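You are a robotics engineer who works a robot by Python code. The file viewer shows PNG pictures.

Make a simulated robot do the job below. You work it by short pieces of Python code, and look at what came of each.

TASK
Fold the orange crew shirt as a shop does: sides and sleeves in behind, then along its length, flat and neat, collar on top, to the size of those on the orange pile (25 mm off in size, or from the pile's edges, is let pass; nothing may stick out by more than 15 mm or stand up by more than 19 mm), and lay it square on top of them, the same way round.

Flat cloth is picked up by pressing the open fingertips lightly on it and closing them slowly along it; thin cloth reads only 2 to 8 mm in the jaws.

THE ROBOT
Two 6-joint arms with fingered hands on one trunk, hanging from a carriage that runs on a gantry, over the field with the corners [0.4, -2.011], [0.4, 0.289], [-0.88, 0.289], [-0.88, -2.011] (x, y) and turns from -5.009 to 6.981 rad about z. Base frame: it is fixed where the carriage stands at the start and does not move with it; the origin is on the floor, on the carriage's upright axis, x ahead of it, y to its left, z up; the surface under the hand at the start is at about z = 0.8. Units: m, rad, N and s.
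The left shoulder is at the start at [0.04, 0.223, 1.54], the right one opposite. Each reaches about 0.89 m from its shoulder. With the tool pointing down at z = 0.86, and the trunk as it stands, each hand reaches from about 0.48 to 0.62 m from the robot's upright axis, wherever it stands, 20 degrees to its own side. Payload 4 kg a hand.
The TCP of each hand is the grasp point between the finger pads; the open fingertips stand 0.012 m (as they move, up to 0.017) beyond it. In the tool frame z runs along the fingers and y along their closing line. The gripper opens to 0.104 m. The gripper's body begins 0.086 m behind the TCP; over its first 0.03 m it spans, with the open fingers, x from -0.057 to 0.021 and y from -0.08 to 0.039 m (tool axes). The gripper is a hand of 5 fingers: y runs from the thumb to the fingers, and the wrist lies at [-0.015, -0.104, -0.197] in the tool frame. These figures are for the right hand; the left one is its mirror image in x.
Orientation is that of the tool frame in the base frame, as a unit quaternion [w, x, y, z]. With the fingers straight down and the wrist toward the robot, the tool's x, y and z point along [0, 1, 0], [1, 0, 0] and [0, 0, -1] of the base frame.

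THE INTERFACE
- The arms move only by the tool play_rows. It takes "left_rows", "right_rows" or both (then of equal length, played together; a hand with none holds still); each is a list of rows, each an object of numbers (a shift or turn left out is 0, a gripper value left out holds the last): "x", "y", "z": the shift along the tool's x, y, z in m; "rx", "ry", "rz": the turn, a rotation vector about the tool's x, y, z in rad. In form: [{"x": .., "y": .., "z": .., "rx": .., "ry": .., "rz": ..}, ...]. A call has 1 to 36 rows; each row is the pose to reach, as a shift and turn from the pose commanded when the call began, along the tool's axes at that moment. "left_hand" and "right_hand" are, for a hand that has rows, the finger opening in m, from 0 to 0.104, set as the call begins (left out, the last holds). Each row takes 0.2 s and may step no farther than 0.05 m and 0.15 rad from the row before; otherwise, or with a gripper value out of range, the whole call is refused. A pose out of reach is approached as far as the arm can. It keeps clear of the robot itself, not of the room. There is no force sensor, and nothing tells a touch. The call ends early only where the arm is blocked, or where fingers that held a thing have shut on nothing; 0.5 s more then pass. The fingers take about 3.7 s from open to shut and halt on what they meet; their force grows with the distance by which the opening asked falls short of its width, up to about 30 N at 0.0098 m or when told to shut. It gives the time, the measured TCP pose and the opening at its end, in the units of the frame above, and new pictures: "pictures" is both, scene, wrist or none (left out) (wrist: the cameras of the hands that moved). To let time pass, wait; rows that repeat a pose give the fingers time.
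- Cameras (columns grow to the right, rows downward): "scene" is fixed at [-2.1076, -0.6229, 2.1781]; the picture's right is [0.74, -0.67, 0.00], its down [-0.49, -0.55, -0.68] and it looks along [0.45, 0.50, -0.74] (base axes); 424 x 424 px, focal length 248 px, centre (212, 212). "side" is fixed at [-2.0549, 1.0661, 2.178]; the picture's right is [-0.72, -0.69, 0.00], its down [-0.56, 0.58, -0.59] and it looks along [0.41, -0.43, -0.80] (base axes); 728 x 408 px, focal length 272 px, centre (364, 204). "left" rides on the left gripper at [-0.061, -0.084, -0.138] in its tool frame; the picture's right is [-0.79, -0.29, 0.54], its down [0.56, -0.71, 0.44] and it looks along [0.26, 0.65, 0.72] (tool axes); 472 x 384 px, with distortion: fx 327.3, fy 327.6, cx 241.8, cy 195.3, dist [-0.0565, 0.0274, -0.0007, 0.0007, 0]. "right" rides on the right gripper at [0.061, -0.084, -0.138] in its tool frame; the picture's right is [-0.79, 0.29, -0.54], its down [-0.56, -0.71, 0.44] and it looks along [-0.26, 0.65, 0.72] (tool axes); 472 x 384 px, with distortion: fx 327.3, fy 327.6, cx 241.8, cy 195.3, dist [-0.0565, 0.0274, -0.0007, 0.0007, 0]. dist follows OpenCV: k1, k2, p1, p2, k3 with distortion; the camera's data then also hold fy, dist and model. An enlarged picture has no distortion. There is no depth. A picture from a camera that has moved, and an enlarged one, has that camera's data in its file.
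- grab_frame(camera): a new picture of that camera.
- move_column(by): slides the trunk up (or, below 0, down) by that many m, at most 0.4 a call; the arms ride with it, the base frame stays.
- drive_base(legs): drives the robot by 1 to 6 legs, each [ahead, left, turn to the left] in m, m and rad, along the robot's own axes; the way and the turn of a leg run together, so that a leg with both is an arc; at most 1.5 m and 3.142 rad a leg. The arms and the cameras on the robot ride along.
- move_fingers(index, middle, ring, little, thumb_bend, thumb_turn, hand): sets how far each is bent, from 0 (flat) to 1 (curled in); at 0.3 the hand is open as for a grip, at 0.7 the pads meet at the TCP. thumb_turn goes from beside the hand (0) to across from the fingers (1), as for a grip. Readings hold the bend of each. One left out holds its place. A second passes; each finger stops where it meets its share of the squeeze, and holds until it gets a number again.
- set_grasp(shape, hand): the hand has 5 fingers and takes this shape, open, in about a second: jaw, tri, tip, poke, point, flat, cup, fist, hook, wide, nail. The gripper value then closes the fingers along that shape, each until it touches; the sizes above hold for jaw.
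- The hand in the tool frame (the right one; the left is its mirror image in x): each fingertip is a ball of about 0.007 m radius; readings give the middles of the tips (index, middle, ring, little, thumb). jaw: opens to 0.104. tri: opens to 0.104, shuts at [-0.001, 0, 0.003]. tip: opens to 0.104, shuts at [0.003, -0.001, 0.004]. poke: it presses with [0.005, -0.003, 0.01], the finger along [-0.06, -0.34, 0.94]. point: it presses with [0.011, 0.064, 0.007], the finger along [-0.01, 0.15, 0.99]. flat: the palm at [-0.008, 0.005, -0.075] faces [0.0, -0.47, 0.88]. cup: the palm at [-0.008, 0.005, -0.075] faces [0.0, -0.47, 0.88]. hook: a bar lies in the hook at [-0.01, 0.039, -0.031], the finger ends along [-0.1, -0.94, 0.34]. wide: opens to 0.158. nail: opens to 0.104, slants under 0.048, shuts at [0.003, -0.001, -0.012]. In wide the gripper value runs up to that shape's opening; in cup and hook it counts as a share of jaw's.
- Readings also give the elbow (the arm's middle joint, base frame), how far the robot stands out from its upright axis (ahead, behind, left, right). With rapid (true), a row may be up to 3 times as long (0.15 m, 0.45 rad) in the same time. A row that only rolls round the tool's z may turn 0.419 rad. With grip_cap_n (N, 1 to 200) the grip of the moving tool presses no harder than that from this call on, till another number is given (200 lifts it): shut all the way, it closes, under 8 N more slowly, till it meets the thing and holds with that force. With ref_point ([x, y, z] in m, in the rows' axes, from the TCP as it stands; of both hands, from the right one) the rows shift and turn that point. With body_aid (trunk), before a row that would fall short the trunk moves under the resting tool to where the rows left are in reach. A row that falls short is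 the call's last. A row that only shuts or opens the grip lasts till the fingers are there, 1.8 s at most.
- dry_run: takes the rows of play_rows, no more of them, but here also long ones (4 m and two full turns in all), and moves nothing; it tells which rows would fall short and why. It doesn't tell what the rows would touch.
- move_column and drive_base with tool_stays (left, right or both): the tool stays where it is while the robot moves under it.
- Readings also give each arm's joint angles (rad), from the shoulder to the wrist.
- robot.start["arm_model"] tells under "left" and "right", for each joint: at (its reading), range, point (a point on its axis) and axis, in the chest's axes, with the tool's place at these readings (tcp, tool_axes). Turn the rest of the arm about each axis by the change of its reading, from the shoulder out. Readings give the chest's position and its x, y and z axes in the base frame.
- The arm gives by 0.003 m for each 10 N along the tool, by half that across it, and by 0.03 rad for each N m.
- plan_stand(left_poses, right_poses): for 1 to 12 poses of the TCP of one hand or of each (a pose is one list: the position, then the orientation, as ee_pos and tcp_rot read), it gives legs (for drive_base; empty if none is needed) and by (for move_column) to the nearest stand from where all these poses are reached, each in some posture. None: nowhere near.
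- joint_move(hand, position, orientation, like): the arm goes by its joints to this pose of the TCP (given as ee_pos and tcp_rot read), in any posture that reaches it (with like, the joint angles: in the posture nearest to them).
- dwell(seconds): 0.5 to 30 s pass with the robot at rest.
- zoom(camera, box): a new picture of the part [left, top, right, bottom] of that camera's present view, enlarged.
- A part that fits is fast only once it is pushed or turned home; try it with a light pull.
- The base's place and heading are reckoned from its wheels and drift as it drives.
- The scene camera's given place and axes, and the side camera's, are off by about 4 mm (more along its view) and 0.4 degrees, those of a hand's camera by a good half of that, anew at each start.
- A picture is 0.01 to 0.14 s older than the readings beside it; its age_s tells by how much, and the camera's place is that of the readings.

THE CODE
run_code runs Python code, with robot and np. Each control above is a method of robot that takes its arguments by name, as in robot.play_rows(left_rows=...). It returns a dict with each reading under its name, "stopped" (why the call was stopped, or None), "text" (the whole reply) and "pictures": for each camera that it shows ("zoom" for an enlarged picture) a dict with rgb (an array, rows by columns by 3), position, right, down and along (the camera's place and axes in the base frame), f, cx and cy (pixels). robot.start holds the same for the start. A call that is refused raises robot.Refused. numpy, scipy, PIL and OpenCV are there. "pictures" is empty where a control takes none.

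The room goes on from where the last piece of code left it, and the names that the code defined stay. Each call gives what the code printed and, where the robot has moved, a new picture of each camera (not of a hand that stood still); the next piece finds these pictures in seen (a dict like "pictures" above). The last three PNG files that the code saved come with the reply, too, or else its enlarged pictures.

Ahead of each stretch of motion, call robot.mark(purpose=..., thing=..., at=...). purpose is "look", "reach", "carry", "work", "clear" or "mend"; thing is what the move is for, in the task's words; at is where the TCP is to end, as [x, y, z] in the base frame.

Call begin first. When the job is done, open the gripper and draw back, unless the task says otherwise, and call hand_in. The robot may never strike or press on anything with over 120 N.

Request:
begin()

```text
The code runs in /workdir/runs/start0.
t: 0.0
left_ee_pos: [0.3558, 0.436, 1.1019]
left_tcp_rot: [-0.001, 0.707, 0.707, -0.001]
left_gripper_width: 0.1035
left_shape: jaw
left_bend: [0.3, 0.3, 0.3, 0.3, 0.3, 0.98]
left_fingertips: [[-0.0104, 0.0584, 0.0028], [0.0102, 0.0594, 0.0037], [0.0306, 0.0597, -0.0001], [0.0556, 0.0554, -0.0174], [0.0001, -0.0585, 0.0021]]
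left_joint angles: [-0.733, 1.147, 0.0, 2.122, 0.293, -0.653, 0.904]
left_elbow: [-0.032, 0.537, 1.415]
right_ee_pos: [0.6225, -0.0308, 0.9934]
right_tcp_rot: [0.001, 0.707, 0.707, 0.001]
right_gripper_width: 0.1037
right_shape: jaw
right_bend: [0.3, 0.3, 0.3, 0.3, 0.3, 0.98]
right_fingertips: [[0.0108, 0.0589, 0.0032], [-0.0102, 0.0589, 0.0043], [-0.0304, 0.059, -0.0003], [-0.0555, 0.0552, -0.018], [-0.0004, -0.0589, 0.0016]]
right_joint angles: [0.489, -0.215, 0.0, 0.969, 2.852, 0.827, -2.976]
right_elbow: [0.225, -0.15, 1.258]
trunk travel left (down, up): [-0.713, 0.087]
robot x, y, heading: [-0.004, -0.0007, -0.002]
stands out: [0.7, 0.1, 0.62, 0.29]
chest position: [0.0, 0.0, 1.5404]
chest axes: [[1.0, 0.0, 0.0], [0.0, 1.0, 0.0], [0.0, 0.0, 1.0]]
at 0 s; pictures: scene, right, left, side
```

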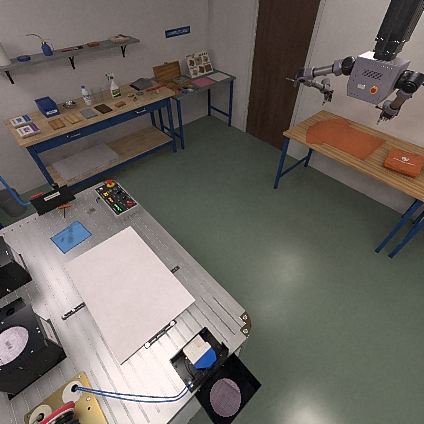

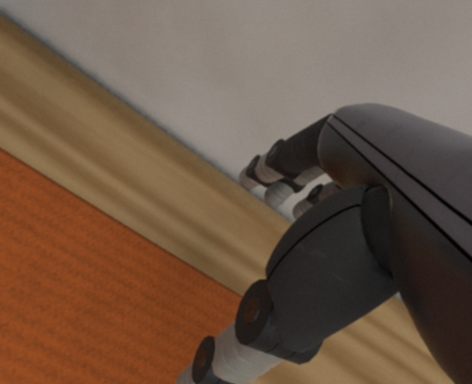

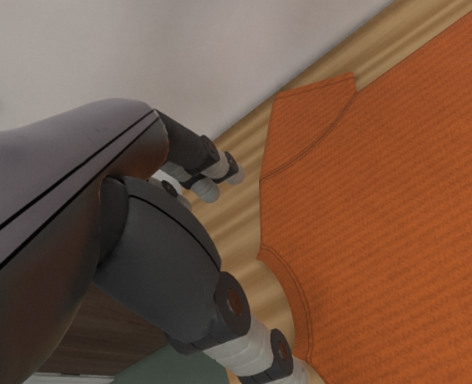

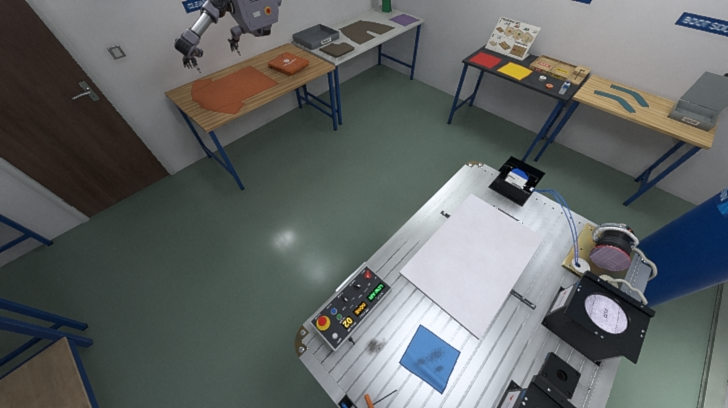

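```python
from PIL import Image
print(robot.start.keys())
for k,v in robot.start['pictures'].items():
    print(k,{a:(b if a!='rgb' else b.shape) for a,b in v.items()})
print(robot.start['arm_model'])
r=robot.zoom(camera='scene',box=[280,90,424,234]); z1=r['pictures']['zoom']
r=robot.zoom(camera='side',box=[160,25,340,145]); z2=r['pictures']['zoom']
print({a:(b if a!='rgb' else b.shape) for a,b in z1.items()})
print({a:(b if a!='rgb' else b.shape) for a,b in z2.items()})
Image.fromarray(z1['rgb']).save('a.png');Image.fromarray(z2['rgb']).save('b.png')
```

```text
dict_keys(['stopped', 'text', 't', 'left_ee_pos', 'left_tcp_rot', 'left_gripper_width', 'left_shape', 'left_bend', 'left_fingertips', 'left_joint angles', 'left_elbow', 'right_ee_pos', 'right_tcp_rot', 'right_gripper_width', 'right_shape', 'right_bend', 'right_fingertips', 'right_joint angles', 'right_elbow', 'trunk travel left (down, up)', 'robot x, y, heading', 'stands out', 'chest position', 'chest axes', 'pictures', 'arm_model'])
scene {'position': array([-2.1076, -0.6229,  2.1781]), 'right': array([ 0.7445, -0.6676,  0.    ]), 'down': array([-0.4924, -0.5492, -0.6752]), 'along': array([ 0.4508,  0.5027, -0.7376]), 'f': 247.6, 'cx': 212.0, 'cy': 212.0, 'age_s': 0.093, 'rgb': (424, 424, 3)}
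right {'position': array([0.539 , 0.0299, 1.1318]), 'right': array([ 0.2861, -0.7881,  0.545 ]), 'down': array([-0.7059, -0.5579, -0.4362]), 'along': array([ 0.648 , -0.2599, -0.716 ]), 'f': 327.3, 'cx': 241.8, 'cy': 195.3, 'fy': 327.6, 'dist': array([-0.0565,  0.0274, -0.0007,  0.0007,  0.    ]), 'model': 'radial', 'age_s': 0.043, 'rgb': (384, 472, 3)}
left {'position': array([0.272 , 0.3759, 1.2397]), 'right': array([-0.2904, -0.7892, -0.5411]), 'down': array([-0.7054,  0.5587, -0.4363]), 'along': array([ 0.6466,  0.2549, -0.7189]), 'f': 327.3, 'cx': 241.8, 'cy': 195.3, 'fy': 327.6, 'dist': array([-0.0565,  0.0274, -0.0007,  0.0007,  0.    ]), 'model': 'radial', 'age_s': 0.035, 'rgb': (384, 472, 3)}
side {'position': array([-2.0549,  1.0661,  2.178 ]), 'right': array([-0.723 , -0.6909,  0.    ]), 'down': array([-0.5561,  0.5819, -0.5934]), 'along': array([ 0.41  , -0.429 , -0.8049]), 'f': 272.5, 'cx': 364.0, 'cy': 204.0, 'age_s': 0.093, 'rgb': (408, 728, 3)}
{'left': {'at': [-0.73356, 1.14686, 0.0, 2.12284, 0.29339, -0.65258, 0.90426], 'range': [[-1.15192, 2.96706], [-0.40143, 2.56563], [0.0, 0.0], [0.03491, 2.51327], [-2.86234, 2.86234], [-2.00713, 2.00713], [-3.00197, 3.00197]], 'point': [[0.04, 0.1523, 0.0], [0.04, 0.223, 0.0], [0.0116, 0.3171, -0.0315], [-0.0323, 0.5367, -0.1254], [0.0492, 0.5129, -0.1844], [0.2517, 0.4512, -0.241], [0.2847, 0.4511, -0.285]], 'axis': [[0.0, -1.0, 0.0], [0.7428, 0.0, -0.6695], [0.0, 0.0, 0.0], [-0.6103, -0.4113, -0.677], [-0.7769, 0.478, 0.4099], [-0.629, -0.6181, -0.4714], [-0.6002, 0.0008, 0.7998]], 'slides': [False, False, False, False, False, False, False], 'tcp': [0.3558, 0.436, -0.4384], 'tool_axes': [[0.0007, 1.0, -0.0005], [1.0, -0.0007, -0.002], [-0.002, -0.0005, -1.0]]}, 'right': {'at': [0.48887, -0.21433, 0.0, 0.96866, 2.85134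, 0.82798, -2.97648], 'range': [[-1.15192, 2.96706], [-0.40143, 2.56563], [0.0, 0.0], [0.03491, 2.51327], [-2.86234, 2.86234], [-2.00713, 2.00713], [-3.00197, 3.00197]], 'point': [[0.04, -0.1524, 0.0], [0.04, -0.223, 0.0], [0.0874, -0.201, -0.089], [0.2246, -0.1498, -0.2826], [0.3185, -0.1326, -0.3223], [0.5178, -0.0456, -0.3498], [0.5509, -0.0456, -0.3937]], 'axis': [[0.0, -1.0, 0.0], [-0.8829, 0.0, -0.4696], [0.0, 0.0, 0.0], [0.0999, -0.9771, -0.1877], [0.9875, 0.1204, -0.1016], [-0.1306, 0.9864, -0.0996], [0.6029, -0.0008, -0.7978]], 'slides': [False, False, False, False, False, False, False], 'tcp': [0.6225, -0.0308, -0.547], 'tool_axes': [[0.0005, 1.0, -0.0006], [1.0, -0.0005, 0.0013], [0.0013, -0.0006, -1.0]]}}
{'position': array([-2.1076, -0.6229,  2.1781]), 'right': array([ 0.7445, -0.6676,  0.    ]), 'down': array([-0.4924, -0.5492, -0.6752]), 'along': array([ 0.4508,  0.5027, -0.7376]), 'f': 729.2, 'cx': -200.2, 'cy': 359.2, 'age_s': 0.093, 'rgb': (424, 424, 3)}
{'position': array([-2.0549,  1.0661,  2.178 ]), 'right': array([-0.723 , -0.6909,  0.    ]), 'down': array([-0.5561,  0.5819, -0.5934]), 'along': array([ 0.41  , -0.429 , -0.8049]), 'f': 926.6, 'cx': 751.6, 'cy': 608.6, 'age_s': 0.093, 'rgb': (408, 728, 3)}
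at 0 s; pictures: a.png, b.png
```

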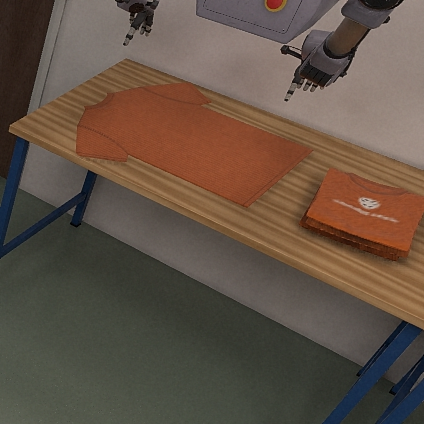

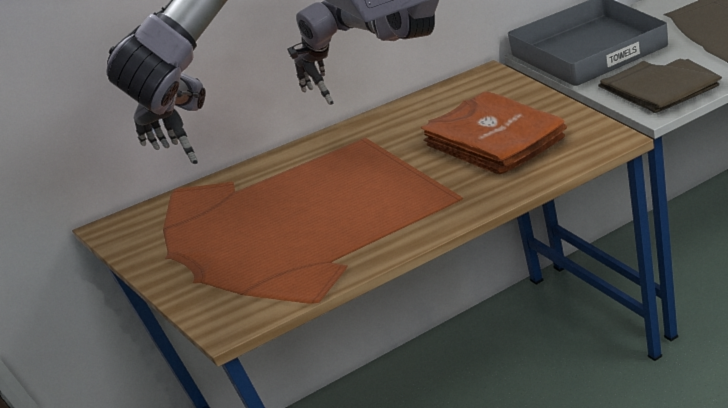

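```python
import cv2
from PIL import Image, ImageDraw
def proj(cam,P):
    P=np.asarray(P,float); d=P-cam['position']
    x=d@cam['right'];y=d@cam['down'];z=d@cam['along']
    x=x/z;y=y/z
    if 'dist' in cam and cam.get('dist') is not None:
        k1,k2,p1,p2,k3=cam['dist']; r2=x*x+y*y
        f=1+k1*r2+k2*r2*r2+k3*r2**3
        x,y=x*f+2*p1*x*y+p2*(r2+2*x*x), y*f+p1*(r2+2*y*y)+2*p2*x*y
    return np.stack([cam['f']*x+cam['cx'],cam.get('fy',cam['f'])*y+cam['cy']],-1),z
def ray(cam,uv):
    uv=np.asarray(uv,float)
    x=(uv[0]-cam['cx'])/cam['f'];y=(uv[1]-cam['cy'])/cam.get('fy',cam['f'])
    if cam.get('dist') is not None:
        K=np.array([[cam['f'],0,cam['cx']],[0,cam['fy'],cam['cy']],[0,0,1]])
        x,y=cv2.undistortPoints(uv.reshape(1,1,2),K,np.array(cam['dist']))[0,0]
    d=x*cam['right']+y*cam['down']+cam['along']
    return d/np.linalg.norm(d)
def onz(cam,uv,z):
    d=ray(cam,uv);t=(z-cam['position'][2])/d[2];return cam['position']+t*d
def tri(obs):
    A=np.zeros((3,3));b=np.zeros(3)
    for cam,uv in obs:
        d=ray(cam,uv);M=np.eye(3)-np.outer(d,d);A+=M;b+=M@cam['position']
    p=np.linalg.solve(A,b)
    return p,[np.linalg.norm(np.cross(p-c['position'],ray(c,uv))) for c,uv in obs]
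def topview(cam,z,xr=(0.1,0.95),yr=(-0.95,0.8),s=700,grid=0.1):
    # image up = +x, image left = +y
    H=int((xr[1]-xr[0])*s);W=int((yr[1]-yr[0])*s)
    X=xr[1]-(np.arange(H)+.5)/s;Y=yr[1]-(np.arange(W)+.5)/s
    P=np.stack(list(np.meshgrid(X,Y,indexing='ij'))+[np.full((H,W),z)],-1)
    uv,dep=proj(cam,P)
    uv[dep<0.02]=-100
    if cam.get('dist') is not None:
        d=P-cam['position'];rr=np.hypot(d@cam['right'],d@cam['down'])/np.maximum(dep,1e-6);uv[rr>1.2]=-100
    im=cv2.remap(cam['rgb'],(uv[...,0]-.5).astype('f4'),(uv[...,1]-.5).astype('f4'),cv2.INTER_CUBIC)
    im=Image.fromarray(im)
    if grid:
        D=ImageDraw.Draw(im,'RGBA')
        for x in np.arange(np.ceil(xr[0]/grid)*grid,xr[1],grid):
            v=(xr[1]-x)*s;D.line([0,v,W,v],fill=(0,255,255,70));D.text((2,v),'%.2f'%x,fill=(255,255,0))
        for y in np.arange(np.ceil(yr[0]/grid)*grid,yr[1],grid):
            u=(yr[1]-y)*s;D.line([u,0,u,H],fill=(0,255,255,70));D.text((u+2,2),'%.2f'%y,fill=(255,255,0))
    return im
topview(z1,0.8).save('a.png');topview(z2,0.8).save('b.png')
print(tri([(z1,(9,127)),(z2,(218,359))]))
print(tri([(z1,(127,58)),(z2,(73,230))]))
print(tri([(z1,(312,152)),(z2,(366,138))]))
print(tri([(z1,(248,207)),(z2,(462,198))]))
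print(tri([(z1,(369,203)),(z2,(488,122))]))
```

```text
(array([0.05604234, 0.66041025, 0.79216805]), [np.float64(0.007602720475601044), np.float64(0.007602720475601319)])
(array([0.84918652, 0.6663013 , 0.79189689]), [np.float64(0.012513729356993714), np.float64(0.012513729356993892)])
(array([ 0.69841957, -0.14368596,  0.79269129]), [np.float64(0.009281607890142205), np.float64(0.009281607890142428)])
(array([ 0.21944838, -0.14518669,  0.79311232]), [np.float64(0.010214439870430454), np.float64(0.010214439870430197)])
(array([ 0.42541074, -0.40108497,  0.84391094]), [np.float64(0.012119423187473072), np.float64(0.01211942318747269)])
at 0 s; pictures: a.png, b.png
```

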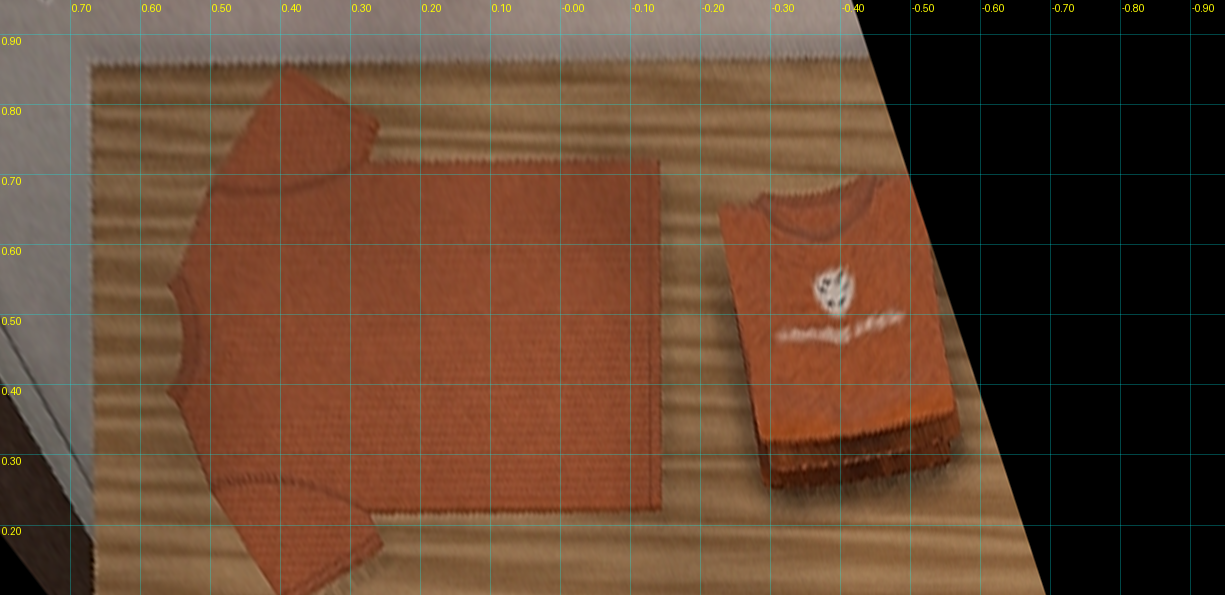

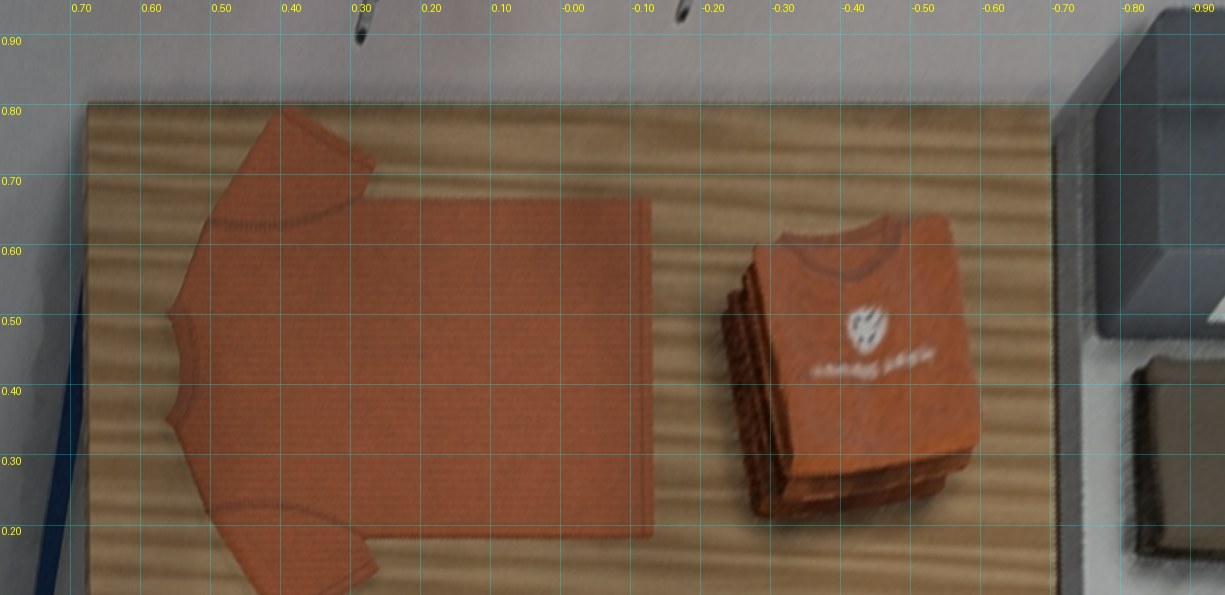

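```python
L0=robot.start['pictures']['left'];R0=robot.start['pictures']['right']
topview(L0,0.8,xr=(0.1,0.95),yr=(-0.3,0.8),s=900).save('a.png')
topview(R0,0.8,xr=(0.4,0.95),yr=(-0.5,0.3),s=900).save('b.png')
Image.fromarray(L0['rgb']).resize((1416,1152),Image.BICUBIC).save('c.png')
```

```text
at 0 s; pictures: a.png, b.png, c.png
```

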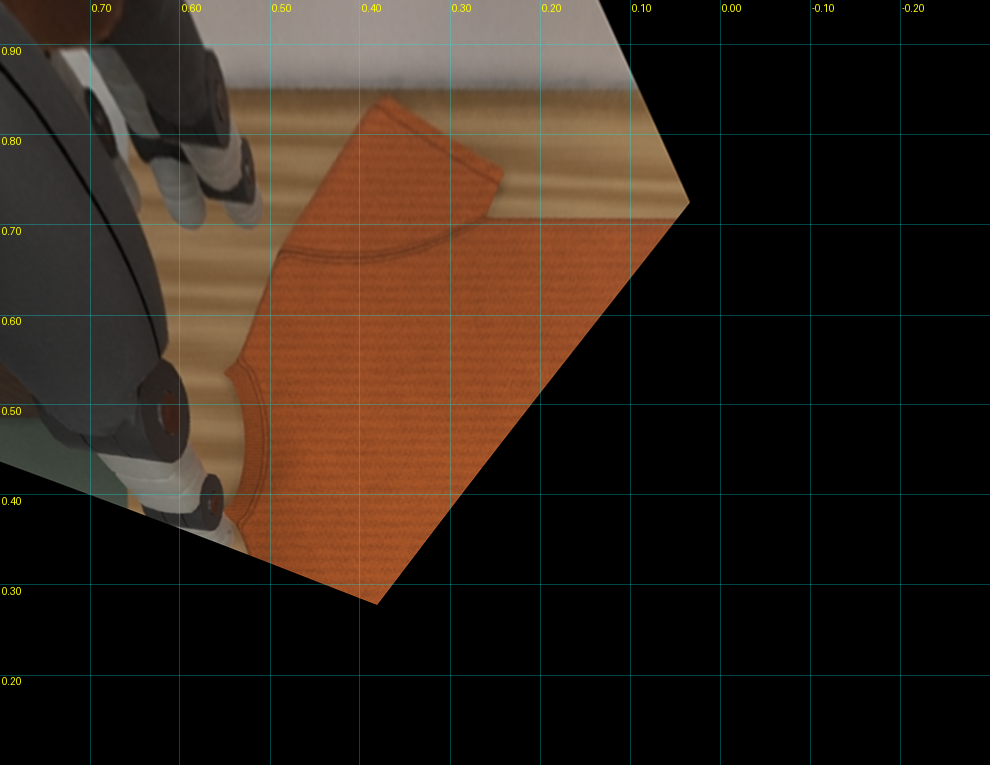

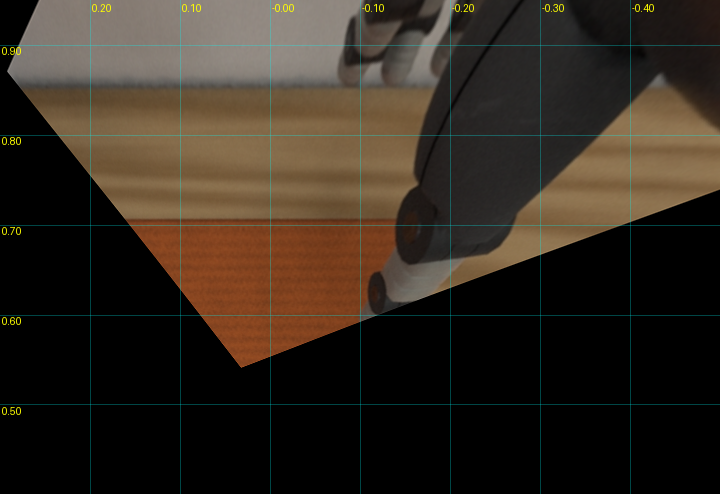

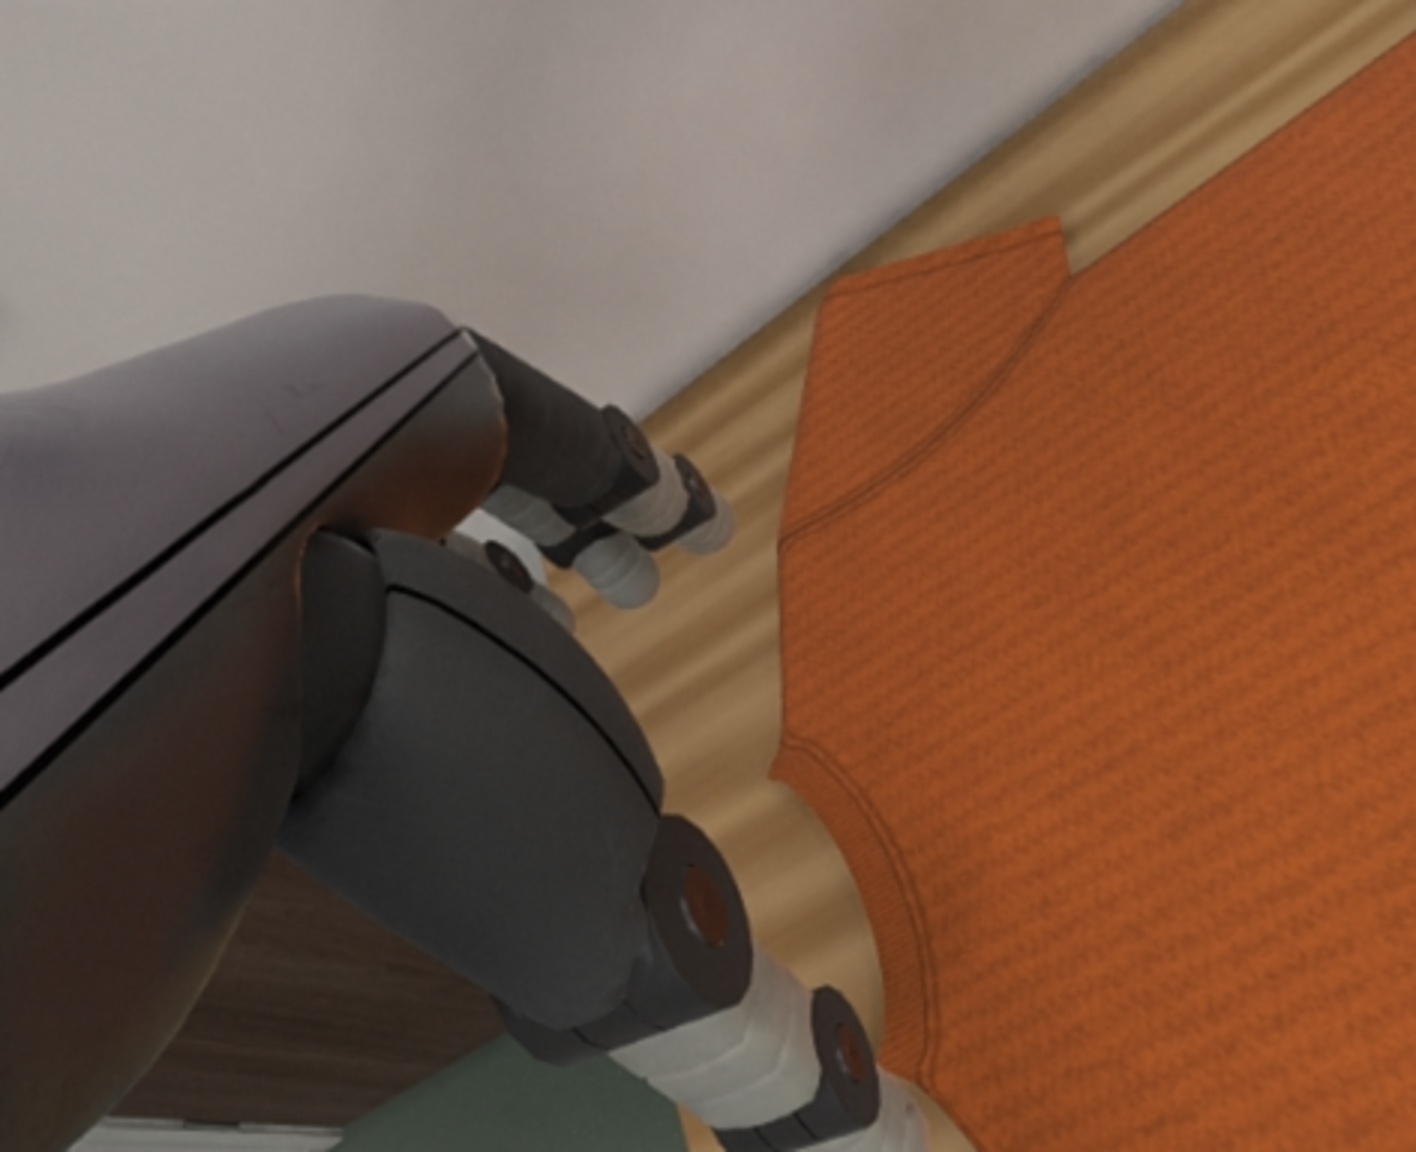

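```python
from scipy.spatial.transform import Rotation as Rot
BASE={k:robot.start['pictures'][k] for k in ('scene','side')}
CORR={'scene':(np.eye(3),np.zeros(3)),'side':(np.eye(3),np.zeros(3))}
def fix(cam,name):
    Rm,t=CORR[name];c=dict(cam)
    for k in('right','down','along'):c[k]=Rm@cam[k]
    c['position']=cam['position']+t
    return c
def mosaic(name,box,k=6):
    # returns a virtual camera with k x resolution over box
    H,W=BASE[name]['rgb'].shape[:2]
    w=W/k;h=H/k
    l,t,r_,b=box
    out=np.zeros((int((b-t)*k),int((r_-l)*k),3),np.float32);wt=np.zeros(out.shape[:2],np.float32)
    B=BASE[name]
    cam={q:B[q] for q in('position','right','down','along')}
    cam.update(f=B['f']*k,cx=(B['cx']-l)*k,cy=(B['cy']-t)*k)
    w=int(np.ceil(w));h=int(np.ceil(h))
    nx=int(np.ceil((r_-l-2)/(w-2)));ny=int(np.ceil((b-t-2)/(h-2)))
    xs=np.linspace(l,max(l,r_-w),nx).round().astype(int);ys=np.linspace(t,max(t,b-h),ny).round().astype(int)
    for x in xs:
        for y in ys:
            x=min(x,W-w);y=min(y,H-h)
            z=robot.zoom(camera=name,box=[int(x),int(y),int(x+w),int(y+h)])['pictures']['zoom']
            s=cam['f']/z['f']
            M=np.array([[s,0,cam['cx']-s*z['cx']+.5*s-.5],[0,s,cam['cy']-s*z['cy']+.5*s-.5]])
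            im=cv2.warpAffine(z['rgb'].astype('f4'),M,out.shape[1::-1],flags=cv2.INTER_LINEAR,borderMode=cv2.BORDER_REPLICATE)
            m=cv2.warpAffine(np.ones(z['rgb'].shape[:2],'f4'),M,out.shape[1::-1],flags=cv2.INTER_NEAREST)
            out+=im*m[...,None];wt+=m
    cam['rgb']=(out/np.maximum(wt,1e-6)[...,None]).clip(0,255).astype('u1')
    return cam
S0=mosaic('scene',[280,85,424,190]);D0=mosaic('side',[160,35,340,135])
Image.fromarray(S0['rgb']).save('a.png');Image.fromarray(D0['rgb']).save('b.png')
print(S0['rgb'].shape,D0['rgb'].shape)
```

```text
(630, 864, 3) (600, 1080, 3)
at 0 s; pictures: a.png, b.png
```

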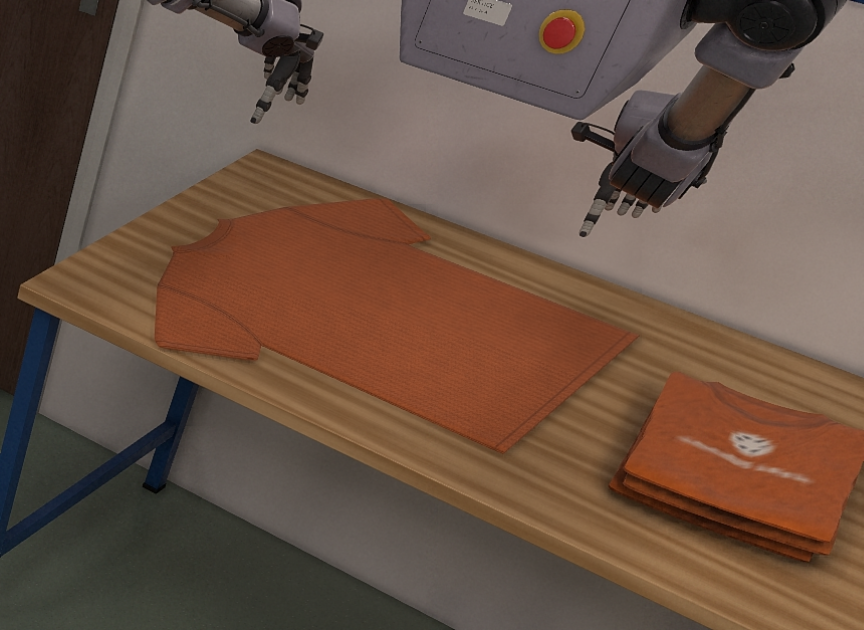

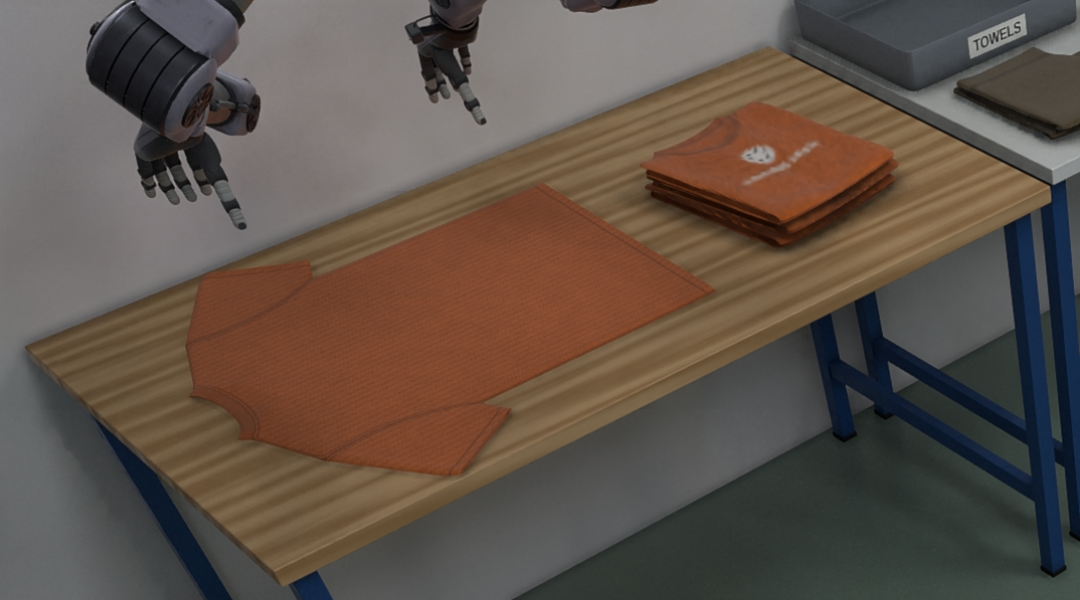

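```python
from scipy.optimize import least_squares
def Rq(q): return Rot.from_quat([q[1],q[2],q[3],q[0]]).as_matrix()
st=robot.start
thL=np.array(st['left_ee_pos'])+Rq(st['left_tcp_rot'])@np.array(st['left_fingertips'][4])
thR=np.array(st['right_ee_pos'])+Rq(st['right_tcp_rot'])@np.array(st['right_fingertips'][4])
F={'fso':((383,197),(203,273),(828,283)),'fsl':((430,239),(309,261),(1058,214)),'fap':((413,244),(313,279),(1072,274)),
'fsh':((286,207),(186,347),(778,547)),'fco':((218,219),(190,396),(769,776)),'nco':((171,248),(239,439),None),
'nsh':((158,286),(325,460),None),'nso':((156,345),(461,475),None),'nsl':((257,359),(511,409),None),'nap':((262,344),(487,401),None),
'nh':((505,451),(714,290),None),'fh':((637,336),(541,183),None)}
names=list(F)
def res(p):
    CORR['scene']=(Rot.from_rotvec(p[:3]).as_matrix(),p[3:6]);CORR['side']=(Rot.from_rotvec(p[6:9]).as_matrix(),p[9:12])
    s=fix(S0,'scene');d=fix(D0,'side');z=p[12]
    l=dict(L0);Rl=Rot.from_rotvec(p[13:16]).as_matrix()
    for k in('right','down','along'):l[k]=Rl@L0[k]
    o=[p[:3]/0.007,p[3:6]/0.005,p[6:9]/0.007,p[9:12]/0.005,[(z-0.802)/0.005],p[13:16]/0.003]
    for i,n in enumerate(names):
        P=np.array([p[16+2*i],p[17+2*i],z])
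        o.append((proj(s,P)[0]-F[n][0])/1.2);o.append((proj(d,P)[0]-F[n][1])/1.2)
        if F[n][2]:o.append((proj(l,P)[0]-np.array(F[n][2])/3)/0.8)
    o+= [(proj(s,thL)[0]-(256,118))/1.2,(proj(s,thR)[0]-(585,232))/1.2,(proj(d,thL)[0]-(241,224))/1.2,(proj(d,thR)[0]-(481,120))/1.2]
    return np.concatenate(o)
p0=np.r_[np.zeros(12),0.8,0,0,0,np.concatenate([onz(S0,F[n][0],0.8)[:2] for n in names])]
so=least_squares(res,p0);rr=res(so.x)
np.set_printoptions(precision=4,suppress=True,linewidth=150)
print(so.x[:16]);print(rr.round(1))
PT={n:so.x[16+2*i:18+2*i] for i,n in enumerate(names)}
for n in names:print(n,PT[n])
s=fix(S0,'scene');d=fix(D0,'side')
print('pile',tri([(s,(671,374)),(d,(640,166))]),tri([(s,(622,469)),(d,(780,221))]),tri([(s,(828,541)),(d,(894,152))]),tri([(s,(750,444)),(d,(758,154))]),sep='\n')
S1=mosaic('scene',[370,135,424,190]);
topview(fix(S0,'scene'),0.86,xr=(0.15,0.75),yr=(-0.7,-0.1),s=1400,grid=0.05).save('a.png')
topview(d,0.86,xr=(0.15,0.75),yr=(-0.7,-0.1),s=1400,grid=0.05).save('b.png')
topview(d,0.802,xr=(0.0,0.95),yr=(-0.8,0.75),s=850).save('c.png')
```

```text
[ 0.0019  0.0017 -0.0034 -0.0011 -0.0014 -0.0021 -0.0028 -0.0056 -0.0033  0.0004  0.002   0.0001  0.8033 -0.0003  0.0008  0.0021]
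[ 0.3  0.2 -0.5 -0.2 -0.3 -0.4 -0.4 -0.8 -0.5  0.1  0.4  0.   0.3 -0.1  0.3  0.7  2.   0.7  0.   1.5 -0.8  0.6  1.1 -0.   0.2  0.4 -0.3  0.7 -2.6
  0.   0.4 -2.3  0.1 -0.9 -1.6 -0.3  0.2 -1.3  0.3 -0.3  0.3 -0.4 -0.6  0.2  0.6  0.2  0.1 -1.3  0.5  0.4 -0.3 -1.1  0.5 -0.2  0.4  0.6 -0.3  0.5
  0.1 -0.  -0.   0.1  0.7  1.5 -0.9  0.7 -0.3  0.2 -0.  -0.5  0.3 -0.5  0.2  0.7 -0.1  0.6 -0.1  0.1 -0.2  0.4  0.1 -0.6]
fso [0.8396 0.378 ]
fsl [0.7543 0.2421]
fap [0.7077 0.2596]
fsh [0.6649 0.4897]
fco [0.5325 0.5486]
nco [0.3768 0.5492]
nsh [0.2426 0.4891]
nso [0.0714 0.378 ]
nsl [0.1604 0.2426]
nap [0.2031 0.2577]
nh [ 0.213  -0.1533]
fh [ 0.7007 -0.1514]
pile
(array([ 0.5304, -0.2509,  0.852 ]), [np.float64(0.0023365000079690655), np.float64(0.0023365000079686306)])
(array([ 0.2256, -0.3048,  0.8483]), [np.float64(0.00197477048629732), np.float64(0.0019747704862973655)])
(array([ 0.2626, -0.5699,  0.8518]), [np.float64(0.0019493579747624145), np.float64(0.0019493579747626893)])
(array([ 0.4197, -0.4082,  0.8537]), [np.float64(0.0015931822932751445), np.float64(0.001593182293275387)])
at 0 s; pictures: a.png, b.png, c.png
```

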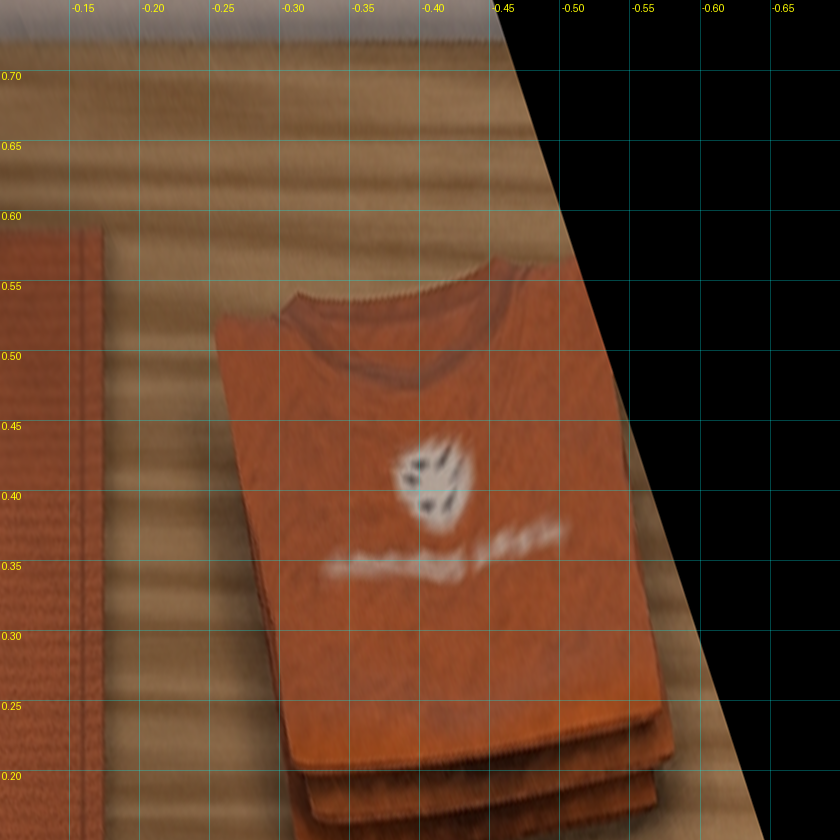

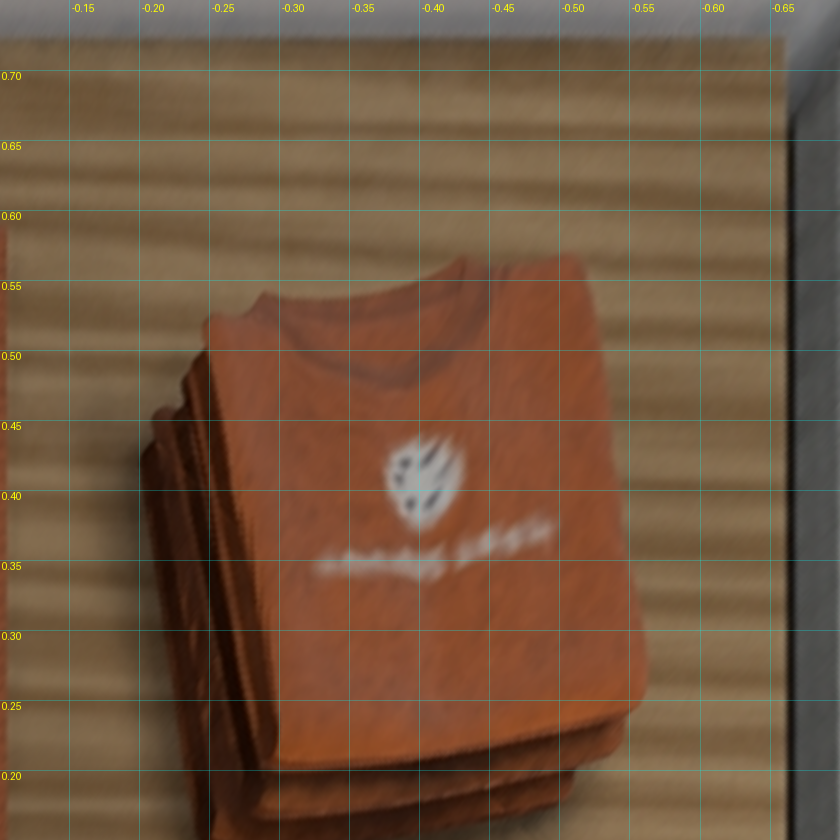

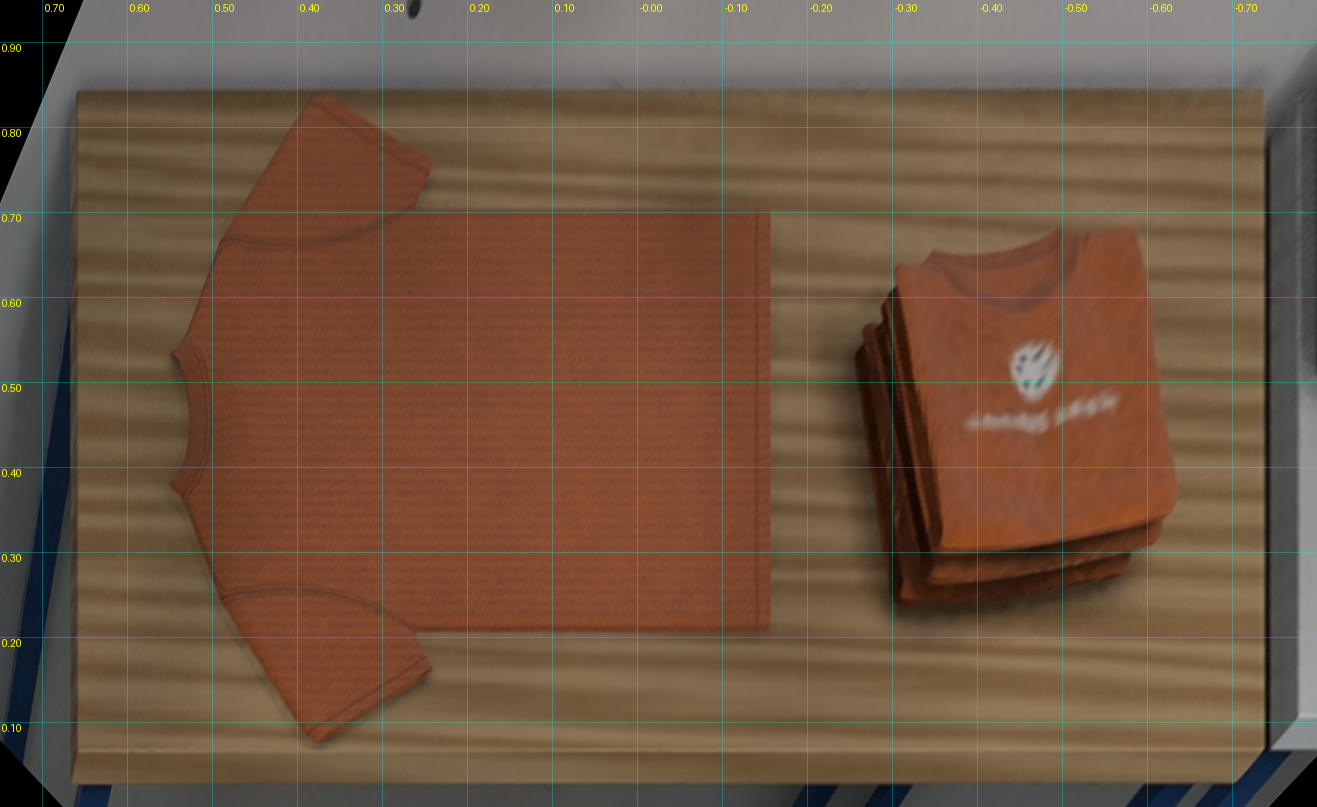

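```python
a=robot.zoom(camera='scene',box=[376,140,424,188])['pictures']['zoom']
b=robot.zoom(camera='side',box=[255,45,326,85])['pictures']['zoom']
Image.fromarray(a['rgb']).resize((1000,1000),Image.BICUBIC).save('a.png')
Image.fromarray(b['rgb']).resize((1456,816),Image.BICUBIC).save('b.png')
W0=mosaic('side',[130,0,430,200],k=4);Image.fromarray(W0['rgb']).save('c.png')
```

```text
at 0 s; pictures: a.png, b.png, c.png
```

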